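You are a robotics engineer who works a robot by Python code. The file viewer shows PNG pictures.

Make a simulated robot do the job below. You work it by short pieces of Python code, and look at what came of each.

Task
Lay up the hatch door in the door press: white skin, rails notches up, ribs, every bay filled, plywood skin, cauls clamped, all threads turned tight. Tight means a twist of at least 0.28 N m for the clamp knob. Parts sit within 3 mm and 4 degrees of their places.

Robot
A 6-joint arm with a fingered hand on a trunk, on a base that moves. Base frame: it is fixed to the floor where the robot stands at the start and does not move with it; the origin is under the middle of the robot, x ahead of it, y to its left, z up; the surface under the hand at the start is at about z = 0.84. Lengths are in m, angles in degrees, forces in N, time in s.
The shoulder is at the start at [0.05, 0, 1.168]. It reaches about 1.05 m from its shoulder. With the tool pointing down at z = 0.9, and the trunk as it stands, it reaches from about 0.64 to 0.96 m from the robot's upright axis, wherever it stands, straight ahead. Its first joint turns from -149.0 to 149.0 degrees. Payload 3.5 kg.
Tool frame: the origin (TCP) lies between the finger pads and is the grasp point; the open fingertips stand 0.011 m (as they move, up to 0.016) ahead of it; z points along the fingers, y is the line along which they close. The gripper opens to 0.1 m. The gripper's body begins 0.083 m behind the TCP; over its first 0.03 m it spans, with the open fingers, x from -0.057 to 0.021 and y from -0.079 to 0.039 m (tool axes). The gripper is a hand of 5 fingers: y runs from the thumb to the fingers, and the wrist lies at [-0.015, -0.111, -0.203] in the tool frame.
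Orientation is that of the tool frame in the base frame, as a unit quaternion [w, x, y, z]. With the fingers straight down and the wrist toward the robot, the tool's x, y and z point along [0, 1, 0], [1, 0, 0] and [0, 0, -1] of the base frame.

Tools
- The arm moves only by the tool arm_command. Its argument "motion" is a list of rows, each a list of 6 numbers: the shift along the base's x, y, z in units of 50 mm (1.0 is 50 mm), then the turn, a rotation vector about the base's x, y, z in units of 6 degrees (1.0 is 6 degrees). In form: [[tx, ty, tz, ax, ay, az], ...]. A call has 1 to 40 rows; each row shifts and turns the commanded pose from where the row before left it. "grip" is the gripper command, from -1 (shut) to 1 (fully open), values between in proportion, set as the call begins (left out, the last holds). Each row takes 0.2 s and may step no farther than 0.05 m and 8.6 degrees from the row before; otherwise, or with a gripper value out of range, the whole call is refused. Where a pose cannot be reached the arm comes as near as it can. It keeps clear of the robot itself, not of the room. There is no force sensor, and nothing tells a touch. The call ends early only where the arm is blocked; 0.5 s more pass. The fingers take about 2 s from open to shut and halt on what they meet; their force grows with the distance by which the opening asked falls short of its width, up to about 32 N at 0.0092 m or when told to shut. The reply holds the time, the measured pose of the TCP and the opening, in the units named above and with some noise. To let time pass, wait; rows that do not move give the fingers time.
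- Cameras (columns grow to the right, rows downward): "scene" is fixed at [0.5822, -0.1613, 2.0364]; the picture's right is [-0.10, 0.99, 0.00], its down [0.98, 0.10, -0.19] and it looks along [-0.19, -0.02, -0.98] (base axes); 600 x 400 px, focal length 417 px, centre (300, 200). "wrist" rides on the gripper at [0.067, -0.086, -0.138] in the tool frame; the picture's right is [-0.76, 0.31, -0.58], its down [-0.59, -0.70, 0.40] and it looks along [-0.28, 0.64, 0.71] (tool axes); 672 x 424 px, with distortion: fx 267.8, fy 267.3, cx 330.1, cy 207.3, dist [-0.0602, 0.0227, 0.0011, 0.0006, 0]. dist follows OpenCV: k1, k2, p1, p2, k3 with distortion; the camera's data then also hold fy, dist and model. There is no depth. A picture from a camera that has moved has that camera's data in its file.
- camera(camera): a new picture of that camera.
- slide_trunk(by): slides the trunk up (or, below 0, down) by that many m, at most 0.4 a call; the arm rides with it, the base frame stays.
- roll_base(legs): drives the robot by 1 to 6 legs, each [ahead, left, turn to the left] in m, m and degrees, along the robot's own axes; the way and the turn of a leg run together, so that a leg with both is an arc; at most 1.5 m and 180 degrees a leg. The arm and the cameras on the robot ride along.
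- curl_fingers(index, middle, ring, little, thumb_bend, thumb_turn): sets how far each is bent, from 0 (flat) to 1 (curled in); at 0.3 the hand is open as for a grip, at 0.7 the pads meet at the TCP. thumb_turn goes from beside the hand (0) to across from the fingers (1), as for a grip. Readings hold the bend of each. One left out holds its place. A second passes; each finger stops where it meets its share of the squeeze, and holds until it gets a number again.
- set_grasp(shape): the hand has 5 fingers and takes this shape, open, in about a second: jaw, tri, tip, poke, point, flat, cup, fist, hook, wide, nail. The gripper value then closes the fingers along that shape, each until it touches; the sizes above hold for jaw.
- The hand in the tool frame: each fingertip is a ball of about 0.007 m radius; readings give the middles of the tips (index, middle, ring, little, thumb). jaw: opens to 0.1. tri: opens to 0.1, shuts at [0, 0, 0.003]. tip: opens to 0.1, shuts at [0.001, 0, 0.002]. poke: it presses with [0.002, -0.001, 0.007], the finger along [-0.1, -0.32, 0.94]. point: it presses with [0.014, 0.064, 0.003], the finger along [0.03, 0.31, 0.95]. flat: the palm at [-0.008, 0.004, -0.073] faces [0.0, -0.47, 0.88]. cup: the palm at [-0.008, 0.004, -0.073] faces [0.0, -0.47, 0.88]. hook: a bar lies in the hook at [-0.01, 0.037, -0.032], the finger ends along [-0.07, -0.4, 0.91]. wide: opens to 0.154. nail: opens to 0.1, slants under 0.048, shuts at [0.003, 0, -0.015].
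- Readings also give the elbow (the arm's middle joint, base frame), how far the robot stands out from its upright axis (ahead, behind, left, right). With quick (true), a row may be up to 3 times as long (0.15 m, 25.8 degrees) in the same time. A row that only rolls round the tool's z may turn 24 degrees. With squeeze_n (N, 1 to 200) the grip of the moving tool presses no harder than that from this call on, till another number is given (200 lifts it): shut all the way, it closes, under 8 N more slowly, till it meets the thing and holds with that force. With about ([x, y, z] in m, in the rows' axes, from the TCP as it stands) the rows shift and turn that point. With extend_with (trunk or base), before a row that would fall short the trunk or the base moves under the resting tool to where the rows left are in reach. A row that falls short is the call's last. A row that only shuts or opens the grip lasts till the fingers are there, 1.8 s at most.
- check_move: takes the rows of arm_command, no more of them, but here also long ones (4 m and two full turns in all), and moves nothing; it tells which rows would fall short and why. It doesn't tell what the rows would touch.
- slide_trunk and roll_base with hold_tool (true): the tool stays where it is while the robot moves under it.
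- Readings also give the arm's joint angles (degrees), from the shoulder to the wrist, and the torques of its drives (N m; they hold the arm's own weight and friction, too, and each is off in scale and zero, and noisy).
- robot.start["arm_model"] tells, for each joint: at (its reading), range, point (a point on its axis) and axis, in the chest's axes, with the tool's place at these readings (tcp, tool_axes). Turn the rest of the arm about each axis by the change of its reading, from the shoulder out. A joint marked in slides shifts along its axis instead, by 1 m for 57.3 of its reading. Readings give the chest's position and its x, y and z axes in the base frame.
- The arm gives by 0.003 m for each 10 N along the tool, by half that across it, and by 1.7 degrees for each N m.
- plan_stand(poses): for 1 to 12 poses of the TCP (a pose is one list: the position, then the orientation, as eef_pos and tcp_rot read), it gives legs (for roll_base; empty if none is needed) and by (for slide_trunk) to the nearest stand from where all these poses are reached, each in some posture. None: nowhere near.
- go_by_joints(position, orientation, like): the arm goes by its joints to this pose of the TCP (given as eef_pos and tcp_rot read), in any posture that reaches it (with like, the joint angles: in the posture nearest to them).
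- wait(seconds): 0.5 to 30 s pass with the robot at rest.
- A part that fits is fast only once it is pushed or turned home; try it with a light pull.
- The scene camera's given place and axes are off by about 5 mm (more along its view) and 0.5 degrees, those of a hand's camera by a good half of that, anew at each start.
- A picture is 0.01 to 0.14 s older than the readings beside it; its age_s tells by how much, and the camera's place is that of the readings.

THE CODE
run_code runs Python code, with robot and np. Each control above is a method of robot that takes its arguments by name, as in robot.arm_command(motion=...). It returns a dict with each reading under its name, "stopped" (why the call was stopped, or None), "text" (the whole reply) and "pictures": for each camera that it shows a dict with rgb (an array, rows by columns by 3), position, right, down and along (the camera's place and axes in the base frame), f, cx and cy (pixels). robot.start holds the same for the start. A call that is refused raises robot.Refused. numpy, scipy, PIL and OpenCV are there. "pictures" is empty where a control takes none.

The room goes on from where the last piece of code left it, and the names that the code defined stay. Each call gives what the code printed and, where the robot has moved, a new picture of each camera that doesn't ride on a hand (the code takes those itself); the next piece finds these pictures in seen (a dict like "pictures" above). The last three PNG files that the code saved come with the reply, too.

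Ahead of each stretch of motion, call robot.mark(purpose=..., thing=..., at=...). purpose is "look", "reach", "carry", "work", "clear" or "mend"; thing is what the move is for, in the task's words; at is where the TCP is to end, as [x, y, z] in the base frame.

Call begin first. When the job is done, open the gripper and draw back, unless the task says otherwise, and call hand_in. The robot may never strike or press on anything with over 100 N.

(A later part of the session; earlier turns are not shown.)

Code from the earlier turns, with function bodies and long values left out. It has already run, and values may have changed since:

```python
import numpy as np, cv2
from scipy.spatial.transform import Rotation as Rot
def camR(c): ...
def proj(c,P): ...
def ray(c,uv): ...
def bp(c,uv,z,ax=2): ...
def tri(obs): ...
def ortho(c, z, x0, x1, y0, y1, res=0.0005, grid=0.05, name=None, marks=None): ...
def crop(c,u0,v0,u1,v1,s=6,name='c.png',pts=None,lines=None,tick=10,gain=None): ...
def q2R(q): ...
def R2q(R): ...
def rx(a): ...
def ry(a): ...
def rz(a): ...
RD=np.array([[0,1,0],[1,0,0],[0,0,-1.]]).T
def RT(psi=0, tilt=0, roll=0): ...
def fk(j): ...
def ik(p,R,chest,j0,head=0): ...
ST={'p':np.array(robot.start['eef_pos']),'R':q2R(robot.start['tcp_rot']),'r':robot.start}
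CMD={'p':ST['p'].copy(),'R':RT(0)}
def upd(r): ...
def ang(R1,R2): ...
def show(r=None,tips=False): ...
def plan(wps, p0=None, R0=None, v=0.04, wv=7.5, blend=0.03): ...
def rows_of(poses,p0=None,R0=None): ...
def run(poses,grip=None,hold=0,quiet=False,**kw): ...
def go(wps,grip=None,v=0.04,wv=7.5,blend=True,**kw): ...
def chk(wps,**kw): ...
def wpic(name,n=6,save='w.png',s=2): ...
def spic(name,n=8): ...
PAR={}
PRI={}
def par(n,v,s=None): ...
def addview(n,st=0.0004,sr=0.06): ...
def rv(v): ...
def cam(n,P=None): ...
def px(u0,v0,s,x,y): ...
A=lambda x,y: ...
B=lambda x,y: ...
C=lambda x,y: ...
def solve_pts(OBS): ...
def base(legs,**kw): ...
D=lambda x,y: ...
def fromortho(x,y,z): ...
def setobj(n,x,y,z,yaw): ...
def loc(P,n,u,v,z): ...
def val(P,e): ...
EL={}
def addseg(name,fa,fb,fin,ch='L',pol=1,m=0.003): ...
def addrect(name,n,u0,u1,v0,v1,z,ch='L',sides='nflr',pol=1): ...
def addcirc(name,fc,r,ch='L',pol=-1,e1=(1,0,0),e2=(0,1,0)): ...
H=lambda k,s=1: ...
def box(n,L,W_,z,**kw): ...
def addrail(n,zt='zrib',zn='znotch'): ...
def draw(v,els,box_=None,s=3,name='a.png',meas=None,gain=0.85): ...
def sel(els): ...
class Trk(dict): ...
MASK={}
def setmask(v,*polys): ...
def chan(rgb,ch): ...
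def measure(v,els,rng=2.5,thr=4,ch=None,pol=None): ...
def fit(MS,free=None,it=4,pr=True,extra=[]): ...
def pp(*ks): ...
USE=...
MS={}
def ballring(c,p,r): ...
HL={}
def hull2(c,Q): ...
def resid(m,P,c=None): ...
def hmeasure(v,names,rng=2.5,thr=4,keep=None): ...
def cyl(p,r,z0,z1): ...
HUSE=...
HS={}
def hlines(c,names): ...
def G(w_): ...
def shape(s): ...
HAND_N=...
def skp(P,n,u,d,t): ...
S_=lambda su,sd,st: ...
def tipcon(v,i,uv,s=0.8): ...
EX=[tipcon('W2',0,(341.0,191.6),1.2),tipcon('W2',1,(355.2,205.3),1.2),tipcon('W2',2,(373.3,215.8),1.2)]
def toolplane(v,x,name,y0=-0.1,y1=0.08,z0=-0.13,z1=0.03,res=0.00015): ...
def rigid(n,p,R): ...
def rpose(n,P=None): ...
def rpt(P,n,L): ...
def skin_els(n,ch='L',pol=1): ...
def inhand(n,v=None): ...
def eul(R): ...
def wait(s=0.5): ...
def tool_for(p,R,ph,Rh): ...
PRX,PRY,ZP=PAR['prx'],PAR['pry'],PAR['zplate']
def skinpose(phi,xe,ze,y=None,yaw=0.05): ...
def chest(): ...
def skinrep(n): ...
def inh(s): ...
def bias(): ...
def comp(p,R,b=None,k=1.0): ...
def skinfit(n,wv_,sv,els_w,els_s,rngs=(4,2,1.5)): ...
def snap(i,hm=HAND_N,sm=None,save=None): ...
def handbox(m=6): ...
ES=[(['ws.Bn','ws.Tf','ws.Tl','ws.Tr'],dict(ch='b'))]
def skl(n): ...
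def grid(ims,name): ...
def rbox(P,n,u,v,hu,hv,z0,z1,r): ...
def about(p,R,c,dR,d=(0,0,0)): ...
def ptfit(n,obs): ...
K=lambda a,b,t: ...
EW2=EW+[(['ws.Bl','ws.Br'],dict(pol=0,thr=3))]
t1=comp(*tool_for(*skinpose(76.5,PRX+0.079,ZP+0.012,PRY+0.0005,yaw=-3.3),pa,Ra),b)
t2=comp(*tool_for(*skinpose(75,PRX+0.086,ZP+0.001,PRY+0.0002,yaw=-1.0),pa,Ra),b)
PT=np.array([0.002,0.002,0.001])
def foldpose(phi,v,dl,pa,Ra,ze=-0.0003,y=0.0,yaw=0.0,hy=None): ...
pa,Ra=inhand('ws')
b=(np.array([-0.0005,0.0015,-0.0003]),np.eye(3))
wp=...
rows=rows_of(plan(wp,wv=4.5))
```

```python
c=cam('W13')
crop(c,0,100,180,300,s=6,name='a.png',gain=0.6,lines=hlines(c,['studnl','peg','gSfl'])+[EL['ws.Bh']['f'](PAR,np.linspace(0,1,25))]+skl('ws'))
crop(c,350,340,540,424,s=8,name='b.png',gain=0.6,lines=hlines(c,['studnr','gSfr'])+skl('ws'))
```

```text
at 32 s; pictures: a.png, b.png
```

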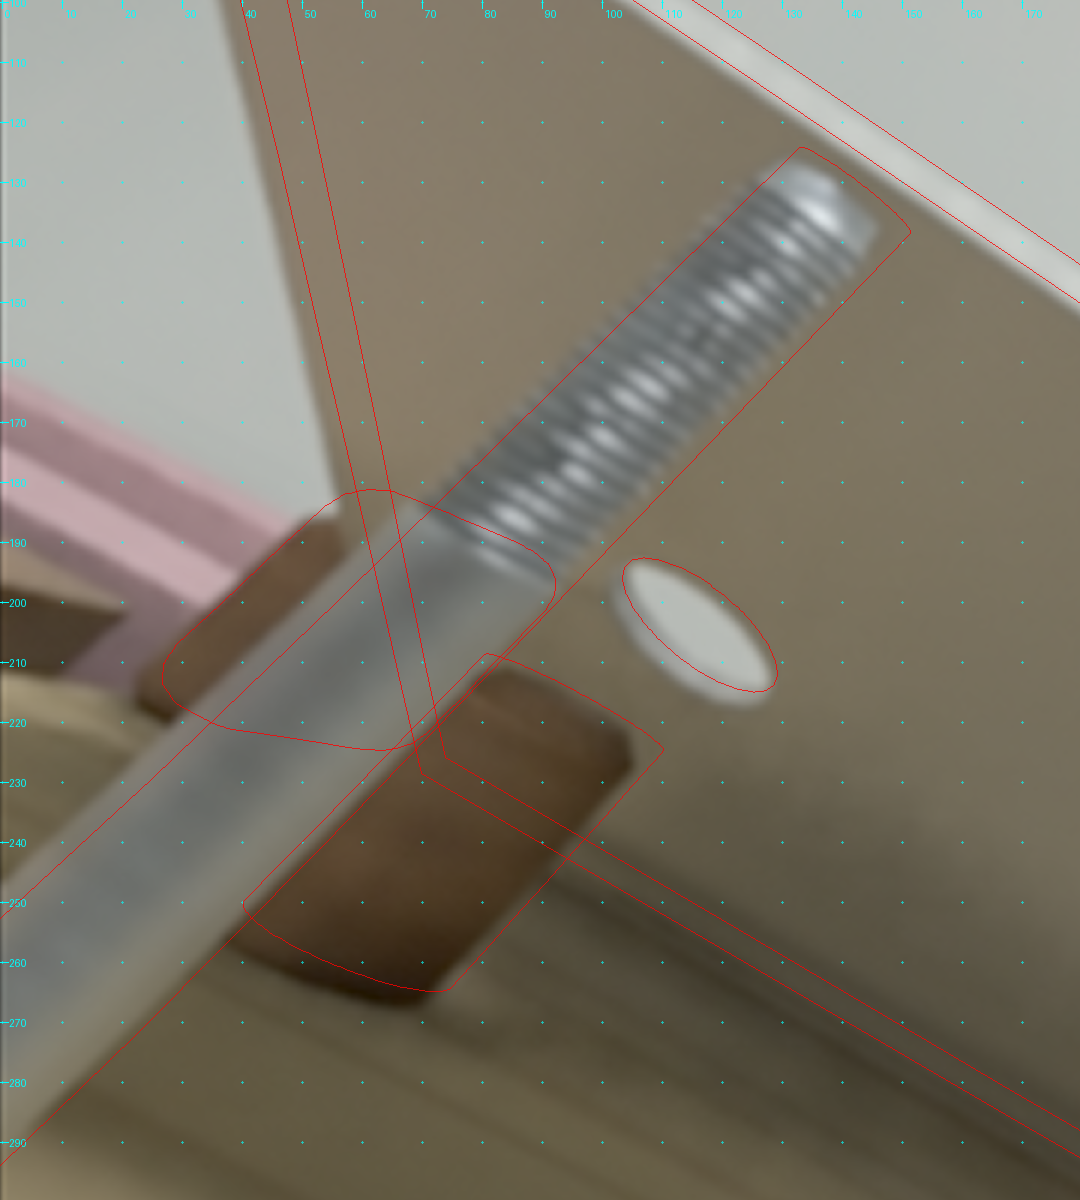

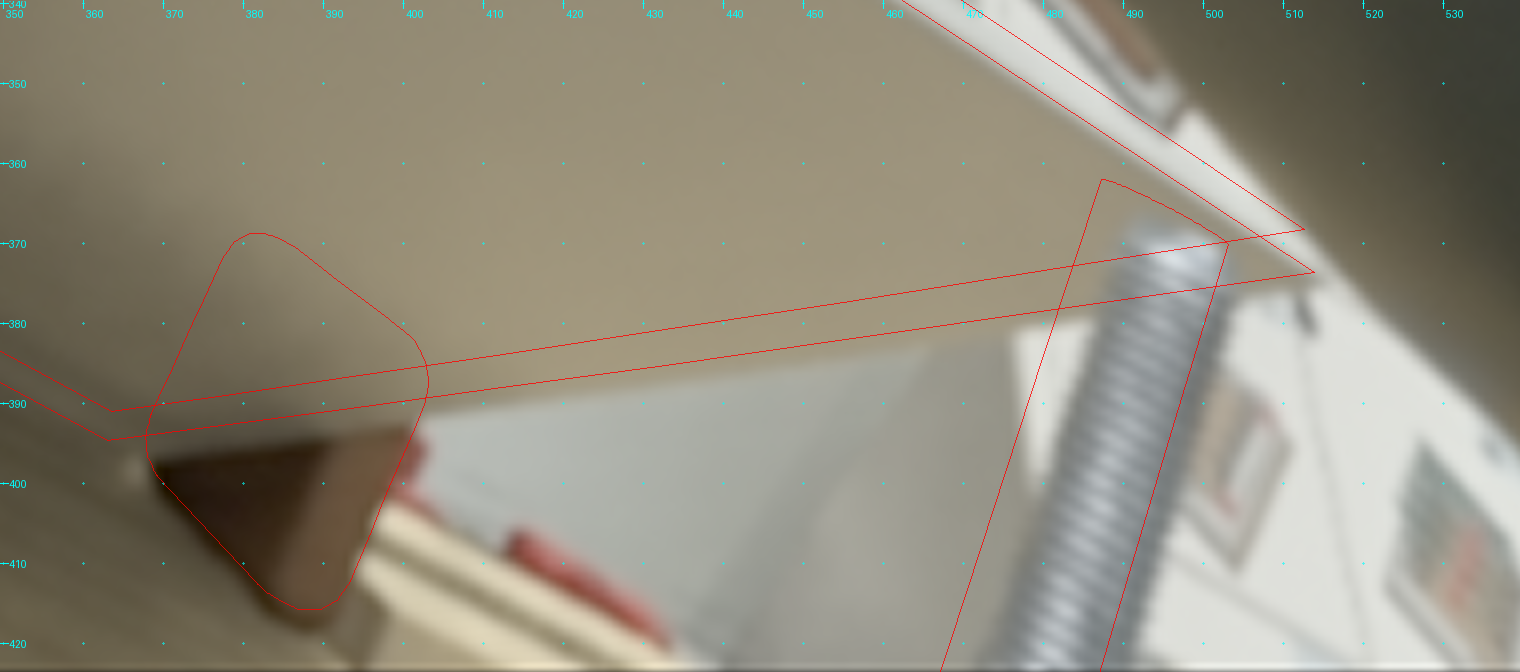

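```python
def cylc(p,r,z0,z1,ch): return np.concatenate([cyl(p,r,z0,z1-ch),cyl(p,r-ch,z0,z1)])
par('pegch',0.002);par('studch',0.001,0.0003)
HL['peg']['f']=lambda P:cylc(loc(P,'pr',P['pegU'],P['pegV'],0),P['pegR'],P['zplate'],P['pegz'],P['pegch'])
for su in(-1,1):
    for sv in(-1,1):
        HL['stud'+'nf'[sv>0]+'rl'[su>0]]['f']=lambda P,su=su,sv=sv:cylc(loc(P,'pr',P['studU'] if su>0 else P['studUr'],sv*P['studV'],0),P['studR'],P['zplate'],P['studz'],P['studch'])
# guides: chamfered boxes
par('gc',0.004);par('gcz',0.005);par('gcv',0.003)
def cbox(P,u,v,hu,hv):
    o=[];c1=P['gcv']
    for su in(-1,1):
        for sv in(-1,1):
            for z,ins in((P['zplate'],0),(P['gz']-P['gcz'],0),(P['gz'],P['gc'])):
                for a in np.radians([0,30,60,90]): o.append((u+su*(hu-ins-c1+c1*np.cos(a)),v+sv*(hv-ins-c1+c1*np.sin(a)),z))
    o=np.array(o);return loc(P,'pr',o[:,0],o[:,1],o[:,2])
for su in(-1,1):
    for sv in(-1,1):
        t='nf'[sv>0]+'rl'[su>0]
        HL['gL'+t]['f']=lambda P,su=su,sv=sv:cbox(P,su*P['gLu'],sv*(P['gLv']+P['gt']/2),P['gh'],P['gt']/2)
        HL['gS'+t]['f']=lambda P,su=su,sv=sv:cbox(P,su*(P['gSu']+P['gt']/2),sv*P['gSv'],P['gt']/2,P['gh'])
PAR.update(gz=0.895,gt=0.015,gh=0.0207,gSu=0.1865,gLv=0.0955,gc=0.003)
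def hm2(v,name,rng,ch,pol,keep=None,thr=3):
    o=dict(HL[name]);HL[name].update(ch=ch,pol=pol);m=hmeasure(v,[name],rng,thr,keep);HL[name].update(o);return m
def hm_any(v,name,rng,ch,pol,keep=None,thr=3):
    # lets hulls that leave the picture be measured
    f0=HL[name]['f']
    return hm2(v,name,rng,ch,pol,keep,thr)
for t in('nl','nr'):
    HL['top'+t]=dict(f=lambda P,t=t:cylc(loc(P,'pr',P['studU'] if t[1]=='l' else P['studUr'],-P['studV'],0),P['studR'],P['studz']-(0.045 if t[1]=='l' else 0.035),P['studz'],P['studch']),ch='Y',pol=-1)
setmask('W13',HAND_N[:6].tolist()+[(560,424),(520,368),(460,310),(380,332),(345,332),(296,300),(296,250)])
def m13(rng):
    m=hm2('W13','topnl',rng,'Y',-1,keep=lambda a,n:(a[:,1]<200)&((a[:,0]>62)|(n[:,0]>0))&~((n[:,0]<0)&(n[:,1]>0.3)))
    m+=hm2('W13','topnr',rng,'Y',-1,keep=lambda a,n:(a[:,1]<376)|((n[:,0]<-0.8)&(a[:,1]>402)))
    m+=hm2('W13','topnr',rng,'L',-1,keep=lambda a,n:(a[:,1]>380)&(np.abs(n[:,0])>0.8))
    m+=hm2('W13','peg',rng,'g',-1,keep=lambda a,n:~((n[:,0]<0)&(n[:,1]<0)))
    m+=measure('W13',['ws.Bn'],rng,pol=-1)+measure('W13',['ws.Bl','ws.Br'],rng,pol=-1,ch='b')
    m+=measure('S13',['ws.Tl','ws.Tr','ws.Bn','ws.Tf','ws.Th'],min(rng,2.5),ch='b')
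    return m
for rng in(6,4,2.5,2):
    M13=m13(rng)
    for v in USE: MS[v]=measure(v,USE[v],1.5)
    for v in HUSE: HS[v]=hmeasure(v,HUSE[v],1.5)
    fit(sum(MS.values(),[])+sum(HS.values(),[])+M13,extra=EX,it=2)
pp('wt*','wr*','st0','st1','st2','sr*','W13*','z*','pr*','g*','peg*','stud*','rib*','rail*','sk*');skinrep('ws')
print([(m['e'],len(m['r']),np.round(np.median(m['r']),2)) for m in M13])
c=cam('W13')
crop(c,0,100,180,300,s=6,name='a.png',gain=0.6,lines=hlines(c,['studnl','peg','gSfl'])+[EL['ws.Bh']['f'](PAR,np.linspace(0,1,25))]+skl('ws'))
crop(c,350,340,540,424,s=8,name='b.png',gain=0.6,lines=hlines(c,['studnr','gSfr'])+skl('ws'))
```

```text
n 7403 med|r| 0.132 out 0.015
n 7472 med|r| 0.130 out 0.009
n 7472 med|r| 0.132 out 0.009
n 7466 med|r| 0.139 out 0.009
wt0 1.4±0.5; wt1 3.0±0.4; wt2 5.4±0.6
wr0 -0.26°±0.04; wr1 0.09°±0.04; wr2 0.04°±0.04
st0 -2.7±1.2
st1 0.8±1.4
st2 9.2±0.7
sr0 -0.27°±0.07; sr1 0.37°±0.05; sr2 0.41°±0.04
W13_t0 0.4±0.3; W13_r0 0.03°±0.05; W13_t1 0.1±0.3; W13_r1 -0.02°±0.06; W13_t2 0.1±0.4; W13_r2 -0.01°±0.05
zrib 862.4±0.4; znotch 850.4±0.4; zf 862.0±0.5; zcaul 872.0±0.5; zplate 857.5±0.4; zknob 861.0±0.5; zsk 1036.3±0.4; zb 839.7±0.3; zpl 1036.1±0.4
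prx 451.2±0.5; pry -108.8±0.6; pra -0.02°±0.04
gLu 162.2±0.1; gLv 95.8±0.1; gSu 186.9±0.1; gSv 71.1±0.1; gh 21.2±0.1; gt 15.5±0.1; gz 894.2±1.3; gr 6.8±0.3; grb 6.9±0.4; gc 3.6±1.2; gcz 4.9±1.3; gcv 6.0±0.3
pegU 135.9±0.1; pegV -0.1±0.2; pegR 10.2±0.1; pegz 893.7±0.5; pegch 3.3±0.4
studU 94.9±0.1; studV 117.7±0.1; studR 3.6±0.0; studz 942.2±0.4; studUr -105.1±0.2; studch 1.4±0.1
rib1x 347.5±0.5; rib1y -478.2±0.6; rib1a -0.40°±0.09; rib2x 389.1±0.5; rib2y -434.3±0.6; rib2a 0.05°±0.07; rib3x 437.2±0.5; rib3y -434.1±0.6; rib3a 0.08°±0.08; rib4x 484.5±0.5; rib4y -454.2±0.6; rib4a 4.18°±0.08; rib5x 533.7±0.5; rib5y -428.1±0.6; rib5a 0.70°±0.09; rib6x 581.2±0.5; rib6y -433.9±0.6; rib6a -0.00°±0.10; ribL 189.6±0.2; ribW 21.4±0.1
rail1x 621.1±0.5; rail1y -108.9±0.6; rail1a 0.04°±0.05; rail2x 680.6±0.5; rail2y -148.1±0.6; rail2a 179.94°±0.05; railL 371.1±0.2; railW 24.4±0.1
skL 371.5±0.3; skW 187.6±0.4; skT 4.1±0.1
centre [ 0.4632 -0.1097  0.9075] rpy [-3.000e-02  3.051e+01  8.000e-02]
   far r [  95.1 -186.6   -1.4]
   far l [ 94.5 184.5  -1.6]
   near r [ -68.2 -186.8   94.8]
   near l [-68.8 184.3  94.6]
   hole [ 12.9 135.1  46.5]
  in hand: held edge [ 4.5  3.2 -3.8] [-5.92  8.01 -2.94]
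[('topnl', 42, np.float64(0.14)), ('topnr', 16, np.float64(0.39)), ('topnr', 32, np.float64(0.05)), ('peg', 43, np.float64(0.05)), ('ws.Bn', 30, np.float64(0.01)), ('ws.Br', 27, np.float64(0.04)), ('ws.Bl', 30, np.float64(0.05)), ('ws.Tf', 40, np.float64(0.1)), ('ws.Tr', 40, np.float64(0.04)), ('ws.Tl', 40, np.float64(-0.1)), ('ws.Th', 16, np.float64(0.1)), ('ws.Bn', 31, np.float64(0.15))]
at 32 s; pictures: a.png, b.png
```

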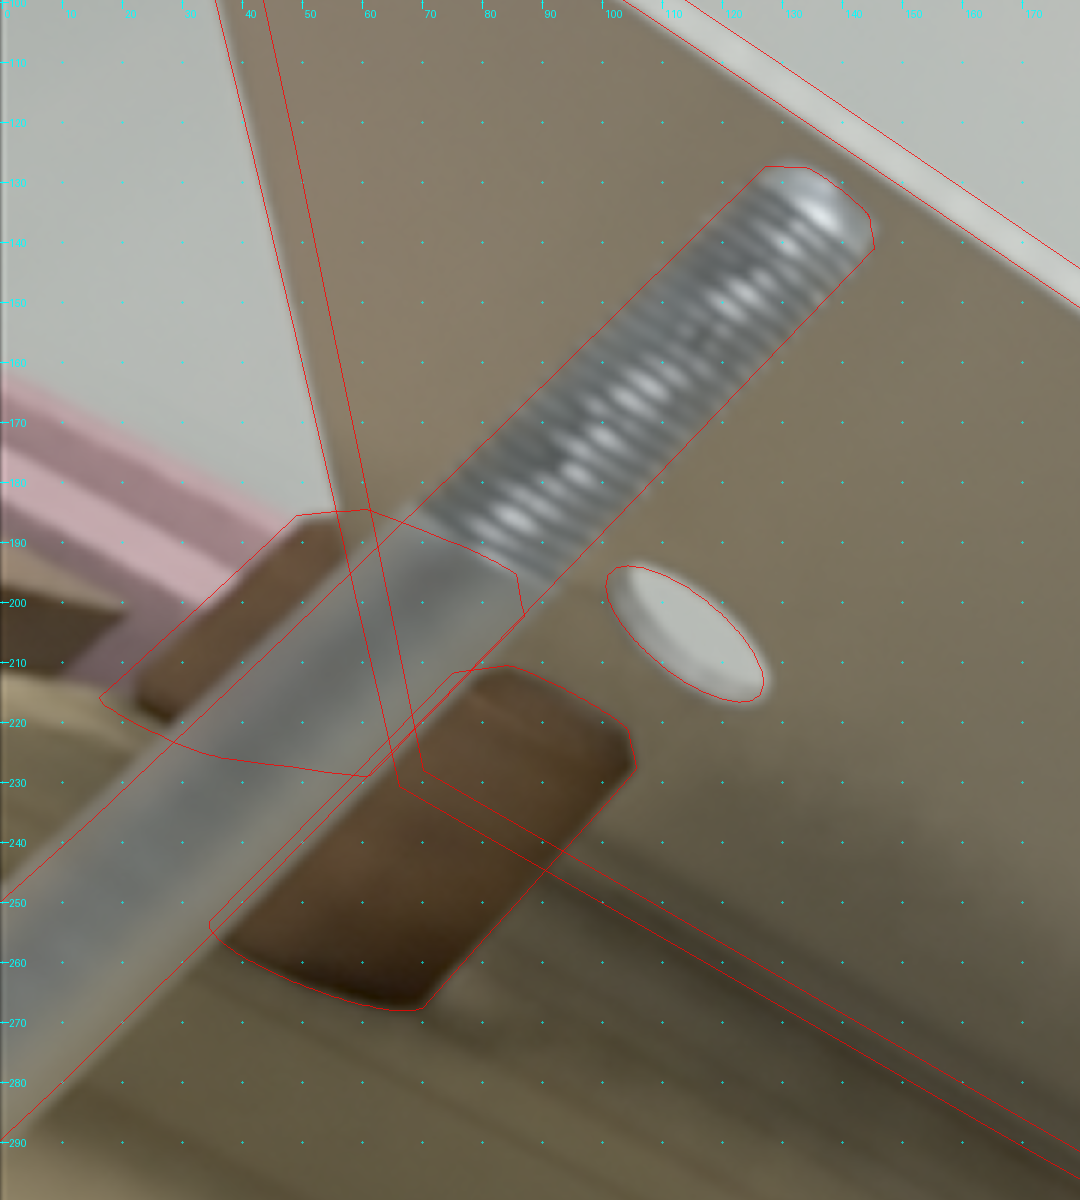

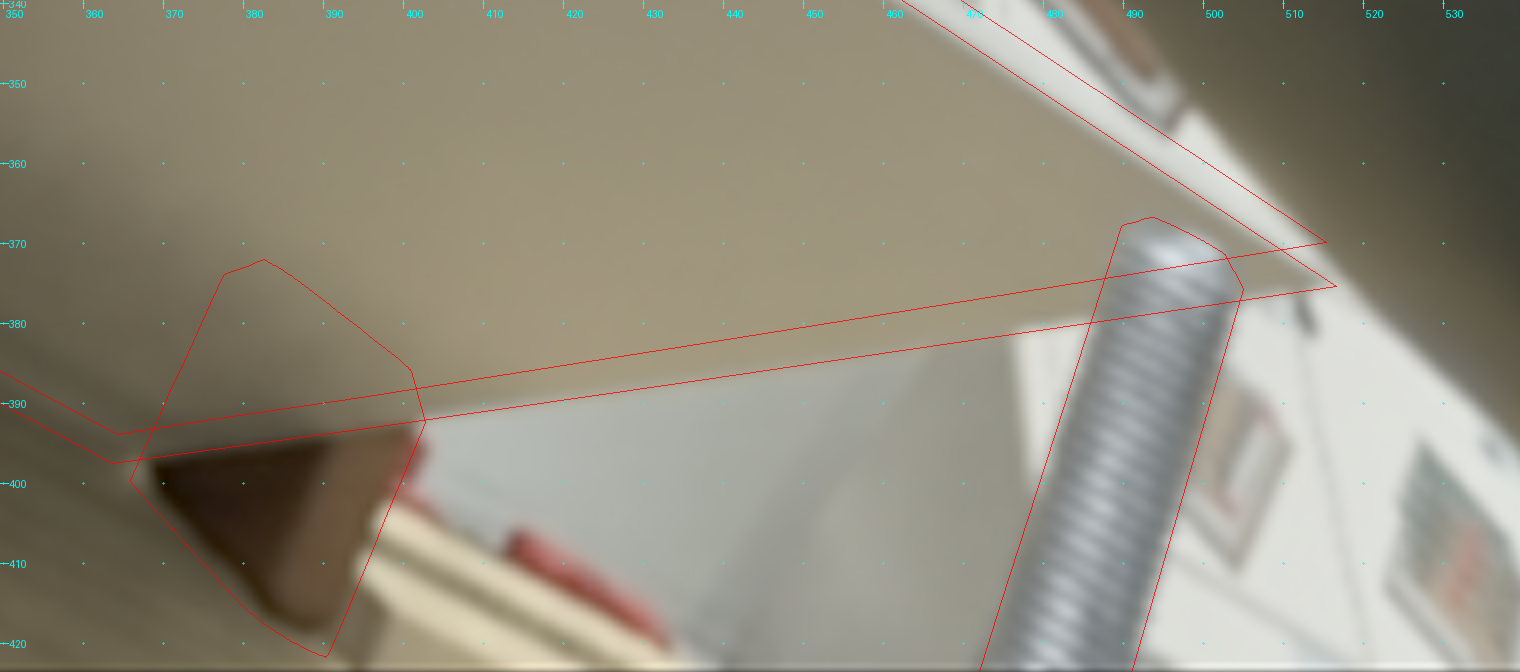

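```python
PRX,PRY,ZP=PAR['prx'],PAR['pry'],PAR['zplate']
pa,Ra=inhand('ws');b=(np.array([-0.0015,0.0015,0.0004]),np.eye(3))
print(foldpose(30.5,0.0926,8,pa,Ra,ze=0,y=-0.0009)[0],ST['p'])
wp=[comp(*foldpose(phi,v,dl,pa,Ra,ze=0,y=-0.0001,hy=-2),b)+(0.005,) for phi,v,dl in [(26,0.0905,4),(22,0.0898,1),(18,0.090,-3),(15.5,0.0906,-5.5),(13,0.0917,-8)]]
robot.mark(purpose='carry',thing='white skin',at=[float(x) for x in wp[-1][0]])
go(wp,wv=4,hold=1);show(tips=True)
snap(14,sm=handbox(),save='w.png');MASK['W14']=MASK['W13']
rigid('ws',*skinpose(13,PRX+0.0917,ZP))
EW3=[(['ws.Bn'],dict(pol=-1)),(['ws.Bl','ws.Br'],dict(pol=-1,ch='b'))];ES3=[(['ws.Tl','ws.Tr','ws.Bn','ws.Tf'],dict(ch='b'))]
skinfit('ws','W14','S14',EW3,ES3,rngs=(8,4,2,1.5))
draw('W14',['ws'],None,2,'w.png');draw('S14',['ws'],(235,170,420,290),8,'b.png')
```

```text
[ 0.38424248 -0.11391235  0.95108947] [ 0.3843 -0.114   0.9512]
t 34.9 p [0.363, -0.1147, 0.8991] err mm [-0.6 -0.1  0.4] deg [-0.03 -0.01 -0.09] w 0.0 stop None
  j [68.6, 59.7, 0.0, 6.4, 111.4, -85.8, -123.9] tq [2.85, 16.67, -0.04, -9.76, 1.63, -0.85, 0.1] base [-0.1008, 0.322, 0.2] chest z 1.1668
t 34.9 p [0.363, -0.1147, 0.8991] err mm [-0.6 -0.1  0.4] deg [-0.03 -0.01 -0.09] w 0.0 stop None
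  j [68.6, 59.7, 0.0, 6.4, 111.4, -85.8, -123.9] tq [2.85, 16.67, -0.04, -9.76, 1.63, -0.85, 0.1] base [-0.1008, 0.322, 0.2] chest z 1.1668
  tips [[0.0089, 0.0068, 0.002], [-0.0102, 0.0071, 0.0033], [-0.0232, -0.02, -0.0556], [-0.0319, -0.0165, -0.0631], [0.0031, -0.0055, 0.0008]] bend [0.7, 0.7, 1.0, 1.0, 0.69, 1.0]
n 216 med|r| 0.142 out 0.009
centre [ 0.4517 -0.1088  0.8803] rpy [-0.09 12.75  0.27]
   far r [ 9.340e+01 -1.851e+02  1.000e-01]
   far l [ 91.6 186.   -0.4]
   near r [ -91.5 -186.    42. ]
   near l [-93.3 185.1  41.4]
   hole [ -0.6 136.2  20.6]
  in hand: held edge [ 5.8  0.9 -3.7] [-5.6  -8.23 -1.83]
at 35 s; pictures: scene, w.png, b.png
```

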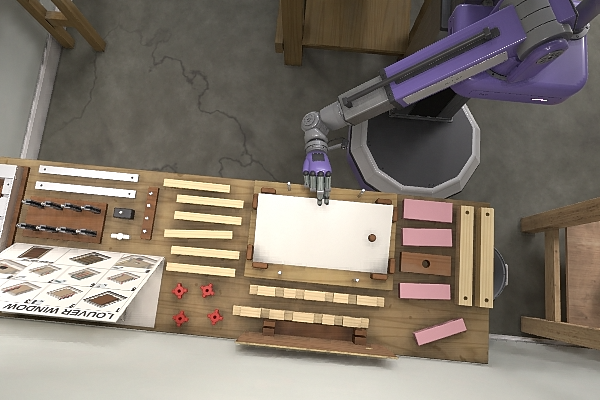

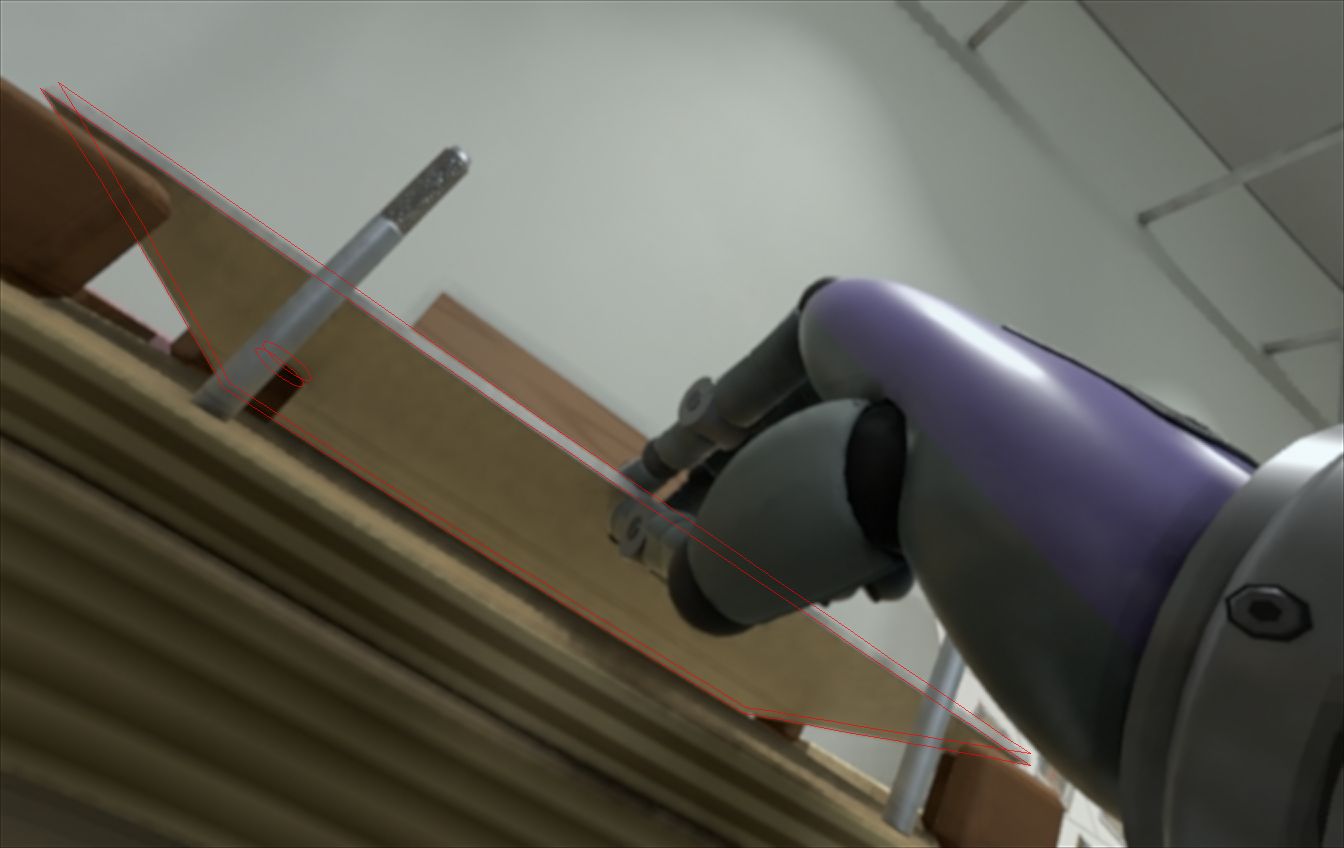

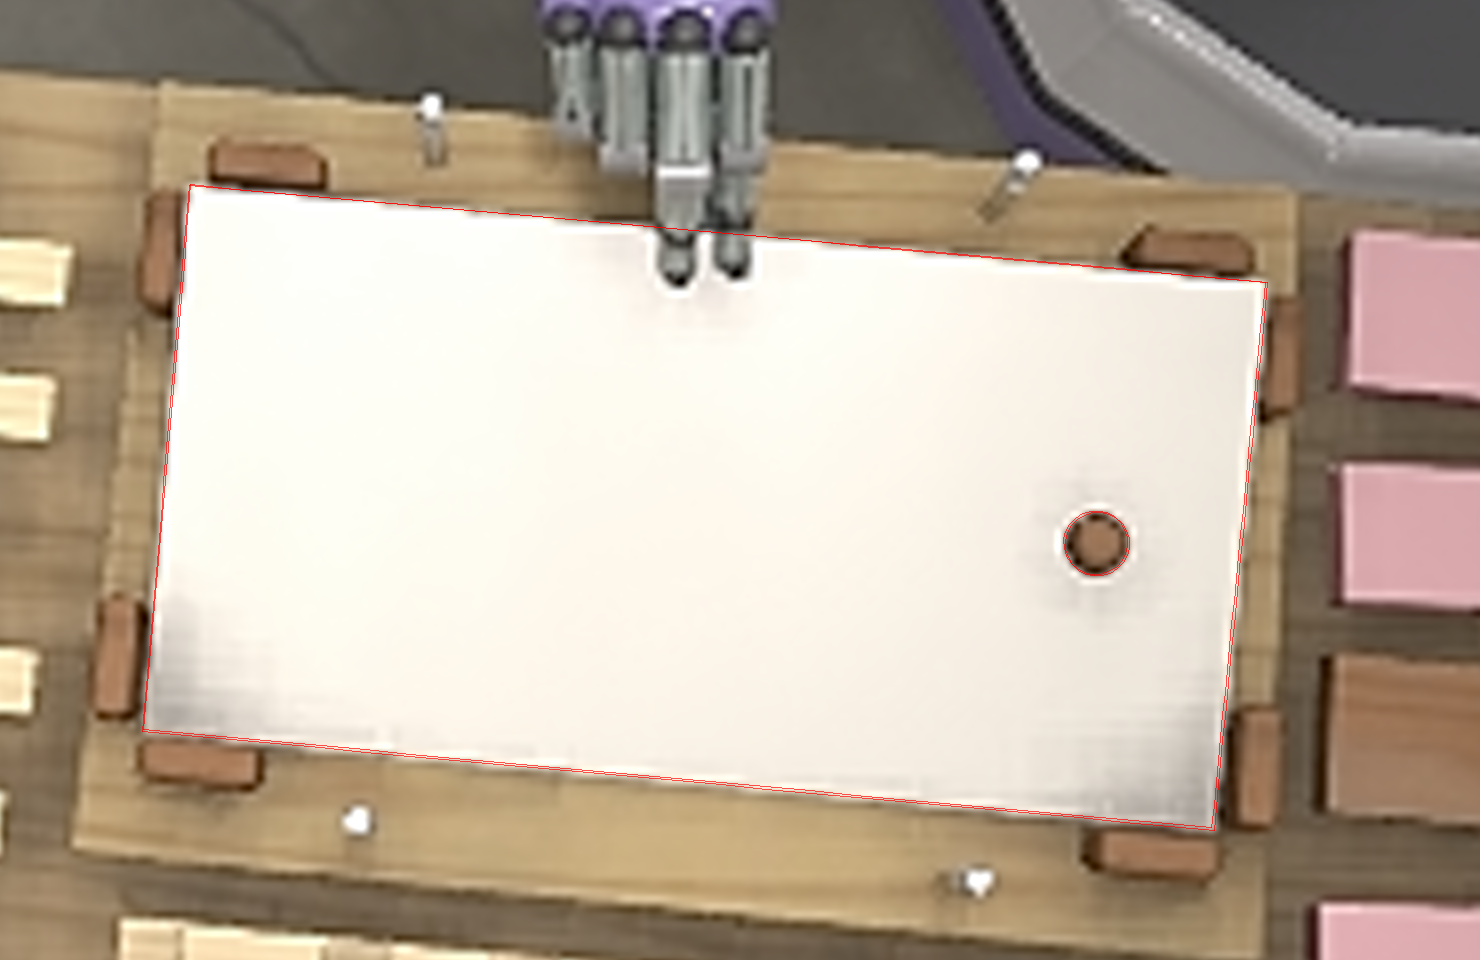

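```python
pa,Ra=inhand('ws');b=(np.array([-0.0008,0.0003,0.0004]),np.eye(3))
wp=[comp(*foldpose(phi,v,dl,pa,Ra,ze=0,y=0.0002,hy=-1.5),b)+(0.005,) for phi,v,dl in [(11,0.0932,-12),(8.8,0.0940,-17)]]
robot.mark(purpose='carry',thing='white skin',at=[float(x) for x in wp[-1][0]])
go(wp,wv=5);show(tips=True)
ok=np.linalg.norm(ST['p']-CMD['p'])<0.003 and abs(ST['r']['joint torques'][4]-1.6)<0.7
c=wpic('W15')
print(ok)
```

```text
t 36.6 p [0.3602, -0.1137, 0.887] err mm [-2.4  0.7  0.5] deg [-0.09 -0.14 -0.04] w 0.0 stop None
  j [68.9, 60.2, 0.0, 6.1, 107.4, -83.2, -122.9] tq [2.54, 15.73, 0.09, -9.66, 1.68, -0.51, 0.06] base [-0.1008, 0.322, 0.2] chest z 1.1668
t 36.6 p [0.3602, -0.1137, 0.887] err mm [-2.4  0.7  0.5] deg [-0.09 -0.14 -0.04] w 0.0 stop None
  j [68.9, 60.2, 0.0, 6.1, 107.4, -83.2, -122.9] tq [2.54, 15.73, 0.09, -9.66, 1.68, -0.51, 0.06] base [-0.1008, 0.322, 0.2] chest z 1.1668
  tips [[0.0085, 0.0071, 0.0023], [-0.0095, 0.0072, 0.0041], [-0.0232, -0.02, -0.0556], [-0.0319, -0.0165, -0.0631], [0.0031, -0.0055, 0.0008]] bend [0.7, 0.7, 1.0, 1.0, 0.69, 1.0]
True
at 37 s; pictures: scene, w.png
```

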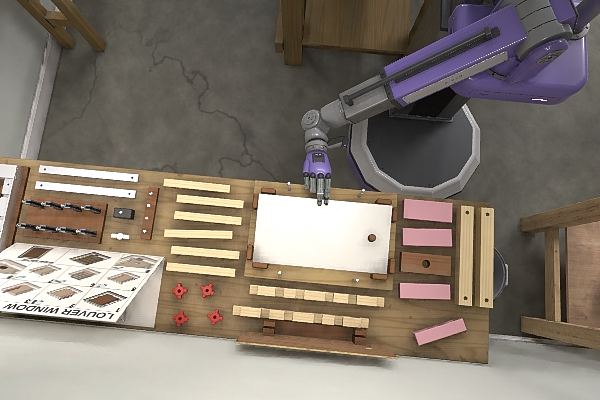

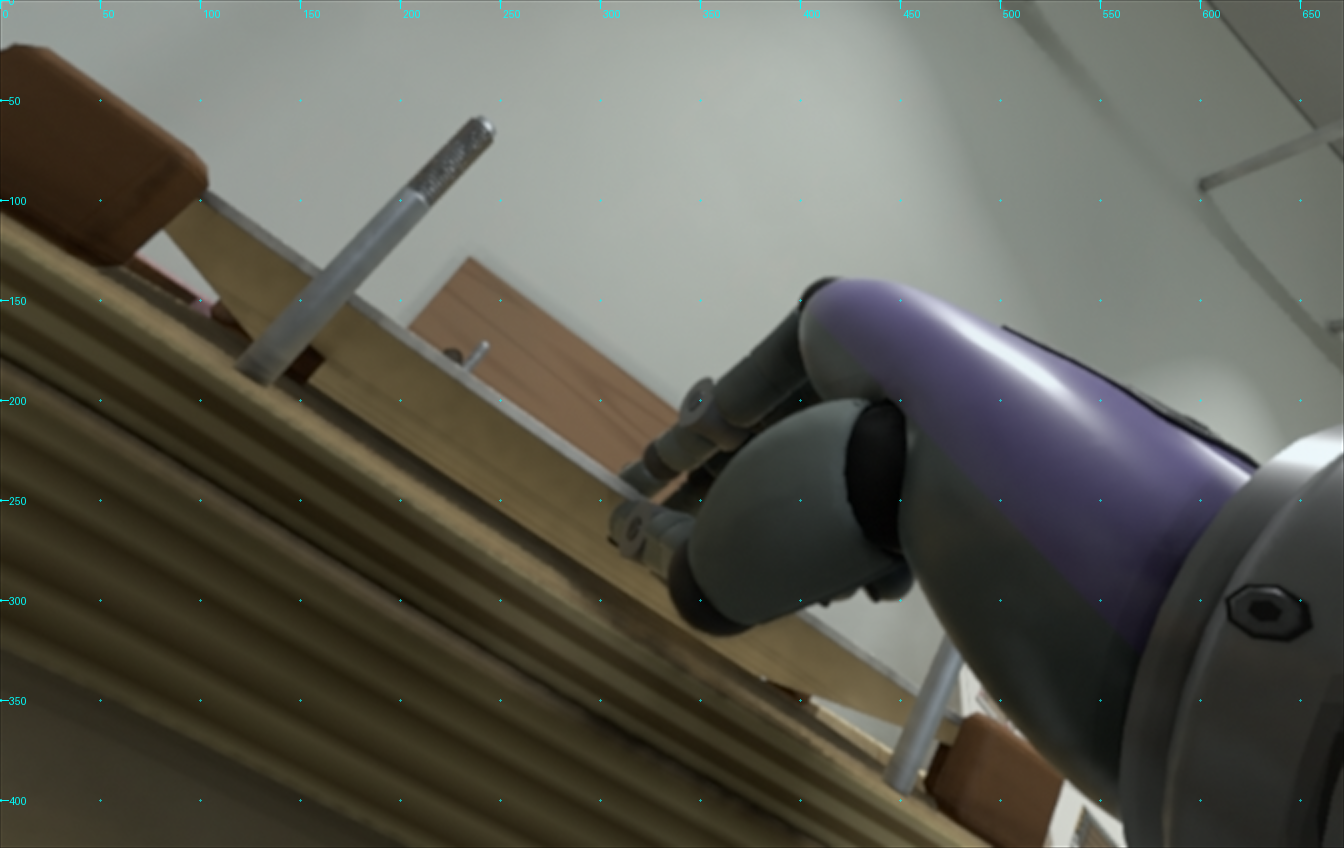

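```python
th=ST['p']+ST['R']@np.array(ST['r']['fingertips'][4]);print('thumb',(th-[PRX,PRY,ZP])*1000)
TB=np.array([0.002,-0.0145,0.003])
R1=ry(4)@CMD['R'];R2=ry(9)@CMD['R']
pA=np.array([PRX-0.0875,th[1],ZP+0.0165])-R1@TB+[0.001,0,0];pB=np.array([PRX-0.0875,th[1],ZP+0.012])-R2@TB+[0.001,0,0];pC=pB+[-0.022,0,-0.0005]
print(CMD['p'],pA,pB,pC)
robot.mark(purpose='clear',thing='white skin',at=[float(x) for x in pC])
go([(pA,R1,0.003),(pB,R2,0.003),(pC,R2,0.005)],grip=G(0.014),wv=7.5);show(tips=True)
c=wpic('W16');s=spic('S16');crop(s,235,170,420,290,s=8,name='b.png',tick=0)
```

```text
thumb [-92.99704289  -2.04163694  24.13933123]
[ 0.36259077 -0.11440664  0.8865326 ] [ 0.36949764 -0.1123279   0.88810435] [ 0.37070672 -0.1123279   0.88313469] [ 0.34870672 -0.1123279   0.88263469]
t 39.3 p [0.3477, -0.1105, 0.8831] err mm [-1.   1.8  0.5] deg [ 0.26 -0.28  0.14] w 0.0136 stop None
  j [70.1, 62.6, 0.0, 5.0, 98.5, -79.1, -117.8] tq [2.23, 16.08, -0.14, -8.67, 1.58, -0.87, 0.01] base [-0.1008, 0.322, 0.2] chest z 1.1668
t 39.3 p [0.3477, -0.1105, 0.8831] err mm [-1.   1.8  0.5] deg [ 0.26 -0.28  0.14] w 0.0136 stop None
  j [70.1, 62.6, 0.0, 5.0, 98.5, -79.1, -117.8] tq [2.23, 16.08, -0.14, -8.67, 1.58, -0.87, 0.01] base [-0.1008, 0.322, 0.2] chest z 1.1668
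  tips [[0.009, 0.0141, 0.0037], [-0.0082, 0.0137, 0.0044], [-0.0244, -0.016, -0.0413], [-0.0333, -0.0162, -0.0489], [-0.0007, -0.0142, 0.0028]] bend [0.64, 0.65, 0.93, 0.96, 0.64, 1.0]
at 39 s; pictures: scene, w.png, b.png
```

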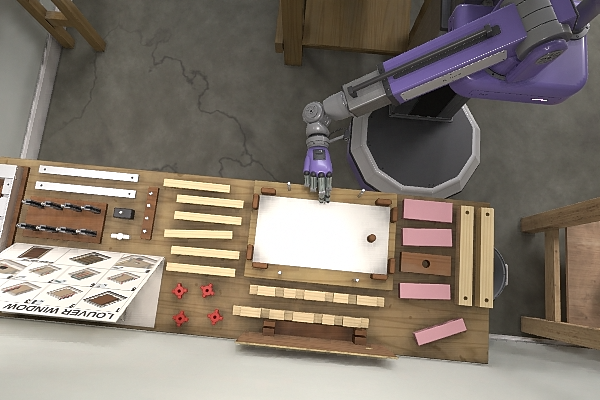

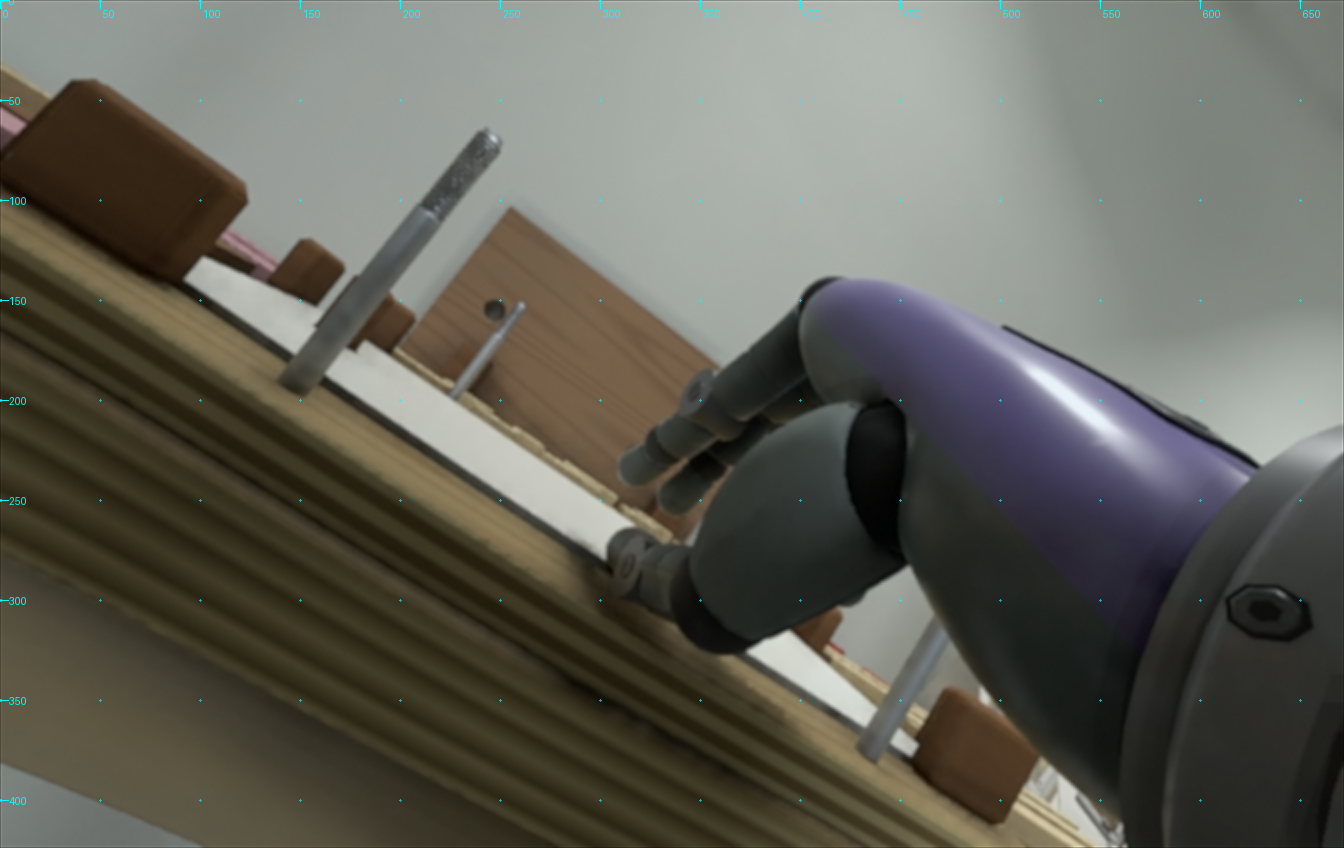

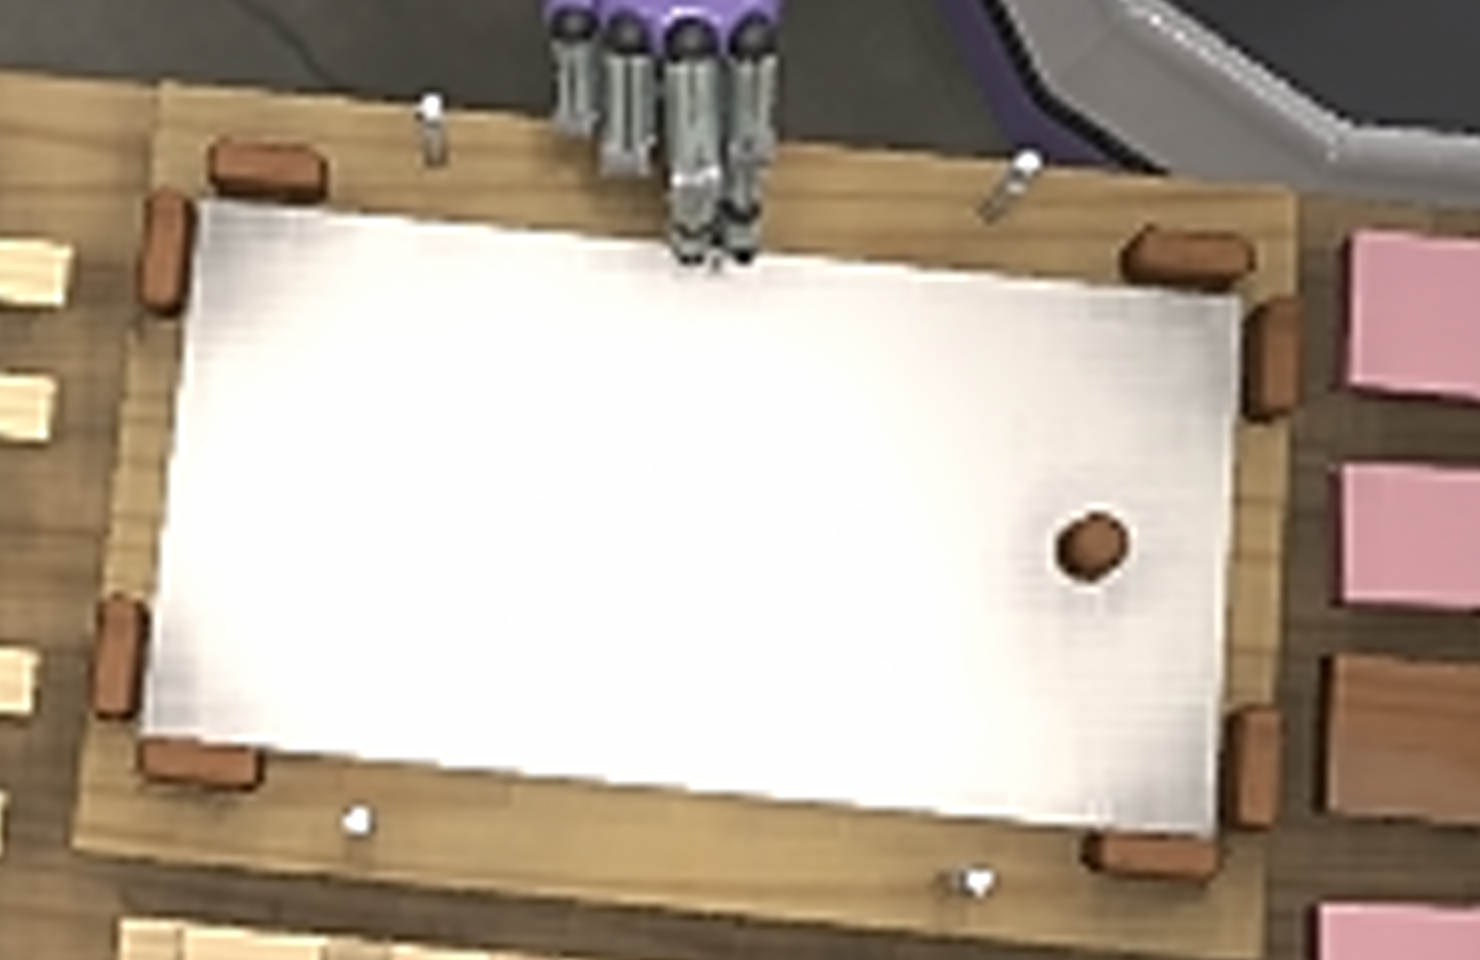

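```python
for v in('W15','W16'): addview(v)
for v in('W14','W15','W16'): setmask(v,[(303,228),(340,185),(398,142),(415,130),(672,150),(672,424),(555,424),(520,370),(460,300),(430,312),(380,332),(345,332),(296,300),(296,250)])
def mlow(v,rng):
    c=cam(v);zs=PAR['zplate']
    def zof(a,name):  # height of the outline point on the stud
        p=HL[name]['f'](PAR).mean(0);d=ray(c,a);t=((p-c['position'])[:2]@d[:,:2].T)/(d[:,:2]**2).sum(1);return c['position'][2]+t*d[:,2]
    m=hm2(v,'studnl',rng,'L',-1,keep=lambda a,n:zof(a,'studnl')>zs+(0.066 if v!='W14' else 0.066))
    m+=hm2(v,'studnl',rng,'Y',-1,keep=lambda a,n:(zof(a,'studnl')<zs+(0.02 if v!='W16' else 0.001)))
    m+=hm2(v,'studnr',rng,'Y',-1,keep=lambda a,n:(zof(a,'studnr')<zs+0.003))
    m+=hm2(v,'gLnr',rng,'g',-1,keep=lambda a,n:n[:,1]<-0.3) if v=='W16' else []
    if v=='W16': m+=hm2(v,'gLnl',rng,'g',-1,keep=lambda a,n:(n[:,1]<0.1)&(a[:,0]>25))+hm2(v,'gSfl',rng,'g',-1,keep=lambda a,n:n[:,1]<0.2)+hm2(v,'studfl',rng,'Y',-1)
    return m
ML=[]
for rng in(3,2):
    ML=mlow('W14',rng)+mlow('W15',rng)+mlow('W16',rng)
    fit(sum(MS.values(),[])+sum(HS.values(),[])+M13*0+[m for m in M13 if not m['e'].startswith('ws')]+ML,extra=EX,it=2)
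pp('wt*','wr*','st0','st1','st2','sr*','W14*','W15*','W16*','z*','pr*','g*','peg*','stud*','rail*')
print([(m['v'],m['e'],len(m['r']),np.round(np.median(m['r']),2)) for m in ML])
PRX,PRY,ZP=PAR['prx'],PAR['pry'],PAR['zplate']
c=cam('W16');crop(c,0,20,560,424,s=3,name='a.png',gain=0.6,tick=0,lines=hlines(c,['studnl','studnr','studfl','gLnr','gSfl','peg'])+[EL['plate.n']['f'](PAR,np.array([0.05,0.9]))])
setmask('S16',[(295,150),(335,150),(335,208),(295,208)])
rigid('ws',np.array([PRX,PRY,ZP+0.002]),np.eye(3));PRI['ws_q0']=PRI['ws_q1']=(0,1e-4)
for rng in(2,1.5): fit(measure('S16',['ws.Tl','ws.Tr','ws.Tn','ws.Tf'],rng,ch='b'),['ws_p0','ws_p1','ws_q2'])
skinrep('ws')
x0=PAR['plx']
for rng in(3,1.5): fit(measure('S16',['pl.tb','pl.tf'],rng)+measure('W16',['pl.tf'],rng,ch='Y',pol=1),['plx','pla'])
print('plywood was',x0);pp('plx','pla');PLX=PAR['plx'];PAR['plx']=x0
mw=measure('S0',['wallR','wallL'],3)+measure('W0',['wallR'],3)+measure('W1',['wallR','wallL'],3)+measure('W2',['wallL'],3);fit(mw,['wallx','walla','zb']);pp('wallx','zb')
```

```text
n 7440 med|r| 0.137 out 0.013
n 7438 med|r| 0.131 out 0.011
wt0 0.9±0.4; wt1 3.3±0.4; wt2 4.9±0.5
wr0 -0.24°±0.04; wr1 0.16°±0.04; wr2 0.07°±0.03
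st0 -2.3±1.2
st1 -0.1±1.3
st2 9.4±0.9
sr0 -0.29°±0.06; sr1 0.37°±0.05; sr2 0.43°±0.04
W14_t0 0.3±0.2; W14_r0 0.04°±0.03; W14_t1 -0.2±0.2; W14_r1 -0.03°±0.05; W14_t2 0.0±0.2; W14_r2 -0.02°±0.05
W15_t0 0.8±0.2; W15_r0 0.03°±0.04; W15_t1 -0.1±0.2; W15_r1 0.01°±0.06; W15_t2 -0.3±0.2; W15_r2 0.03°±0.05
W16_t0 -0.9±0.2; W16_r0 0.00°±0.03; W16_t1 0.0±0.2; W16_r1 -0.04°±0.04; W16_t2 0.1±0.2; W16_r2 -0.06°±0.04
zrib 862.5±0.3; znotch 850.5±0.3; zf 862.1±0.4; zcaul 872.0±0.5; zplate 857.5±0.3; zknob 861.2±0.4; zsk 1036.5±0.3; zb 839.7±0.3; zpl 1036.2±0.3
prx 450.8±0.4; pry -108.7±0.6; pra -0.02°±0.04
gLu 162.2±0.1; gLv 95.9±0.1; gSu 186.8±0.2; gSv 71.1±0.1; gh 21.3±0.1; gt 15.3±0.1; gz 893.3±0.3; gr 6.8±0.3; grb 6.9±0.4; gc 2.9±0.4; gcz 3.7±0.3; gcv 6.0±0.2
pegU 135.9±0.2; pegV -0.1±0.2; pegR 10.3±0.1; pegz 893.7±0.4; pegch 3.3±0.4
studU 94.9±0.1; studV 117.7±0.1; studR 3.7±0.0; studz 941.9±0.3; studUr -105.1±0.2; studch 1.6±0.1
rail1x 620.7±0.4; rail1y -108.8±0.6; rail1a 0.03°±0.04; rail2x 680.2±0.4; rail2y -148.0±0.6; rail2a 179.92°±0.04; railL 371.0±0.3; railW 24.4±0.1
[('W14', 'studnl', 13, np.float64(-0.36)), ('W14', 'studnl', 14, np.float64(-0.73)), ('W14', 'studnr', 6, np.float64(0.03)), ('W15', 'studnl', 12, np.float64(-0.3)), ('W15', 'studnl', 13, np.float64(-0.47)), ('W15', 'studnr', 6, np.float64(0.03)), ('W16', 'studnl', 14, np.float64(0.05)), ('W16', 'studnl', 4, np.float64(-0.15)), ('W16', 'studnr', 6, np.float64(-0.01)), ('W16', 'gLnr', 12, np.float64(-0.15)), ('W16', 'gLnl', 25, np.float64(-0.06)), ('W16', 'gSfl', 35, np.float64(0.31)), ('W16', 'studfl', 66, np.float64(0.07))]
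n 148 med|r| 0.151 out 0.0
n 148 med|r| 0.149 out 0.0
centre [ 0.4514 -0.1091  0.8595] rpy [0.   0.   0.02]
   far r [  95.4 -186.     0. ]
   far l [ 95.3 185.1   0. ]
   near r [ -94.2 -186.     0. ]
   near l [-94.3 185.1   0. ]
   hole [  0.5 135.8   0. ]
  in hand: held edge [  0.1 -14.4  20.7] [ -6.79 -34.4    0.85]
n 107 med|r| 0.068 out 0.0
n 107 med|r| 0.063 out 0.0
plywood was 0.7333892830413673
plx 732.8±0.2
pla 0.05°±0.08
n 200 med|r| 0.084 out 0.015
wallx 756.3±0.2
zb 836.6±0.3
at 39 s; pictures: a.png
```

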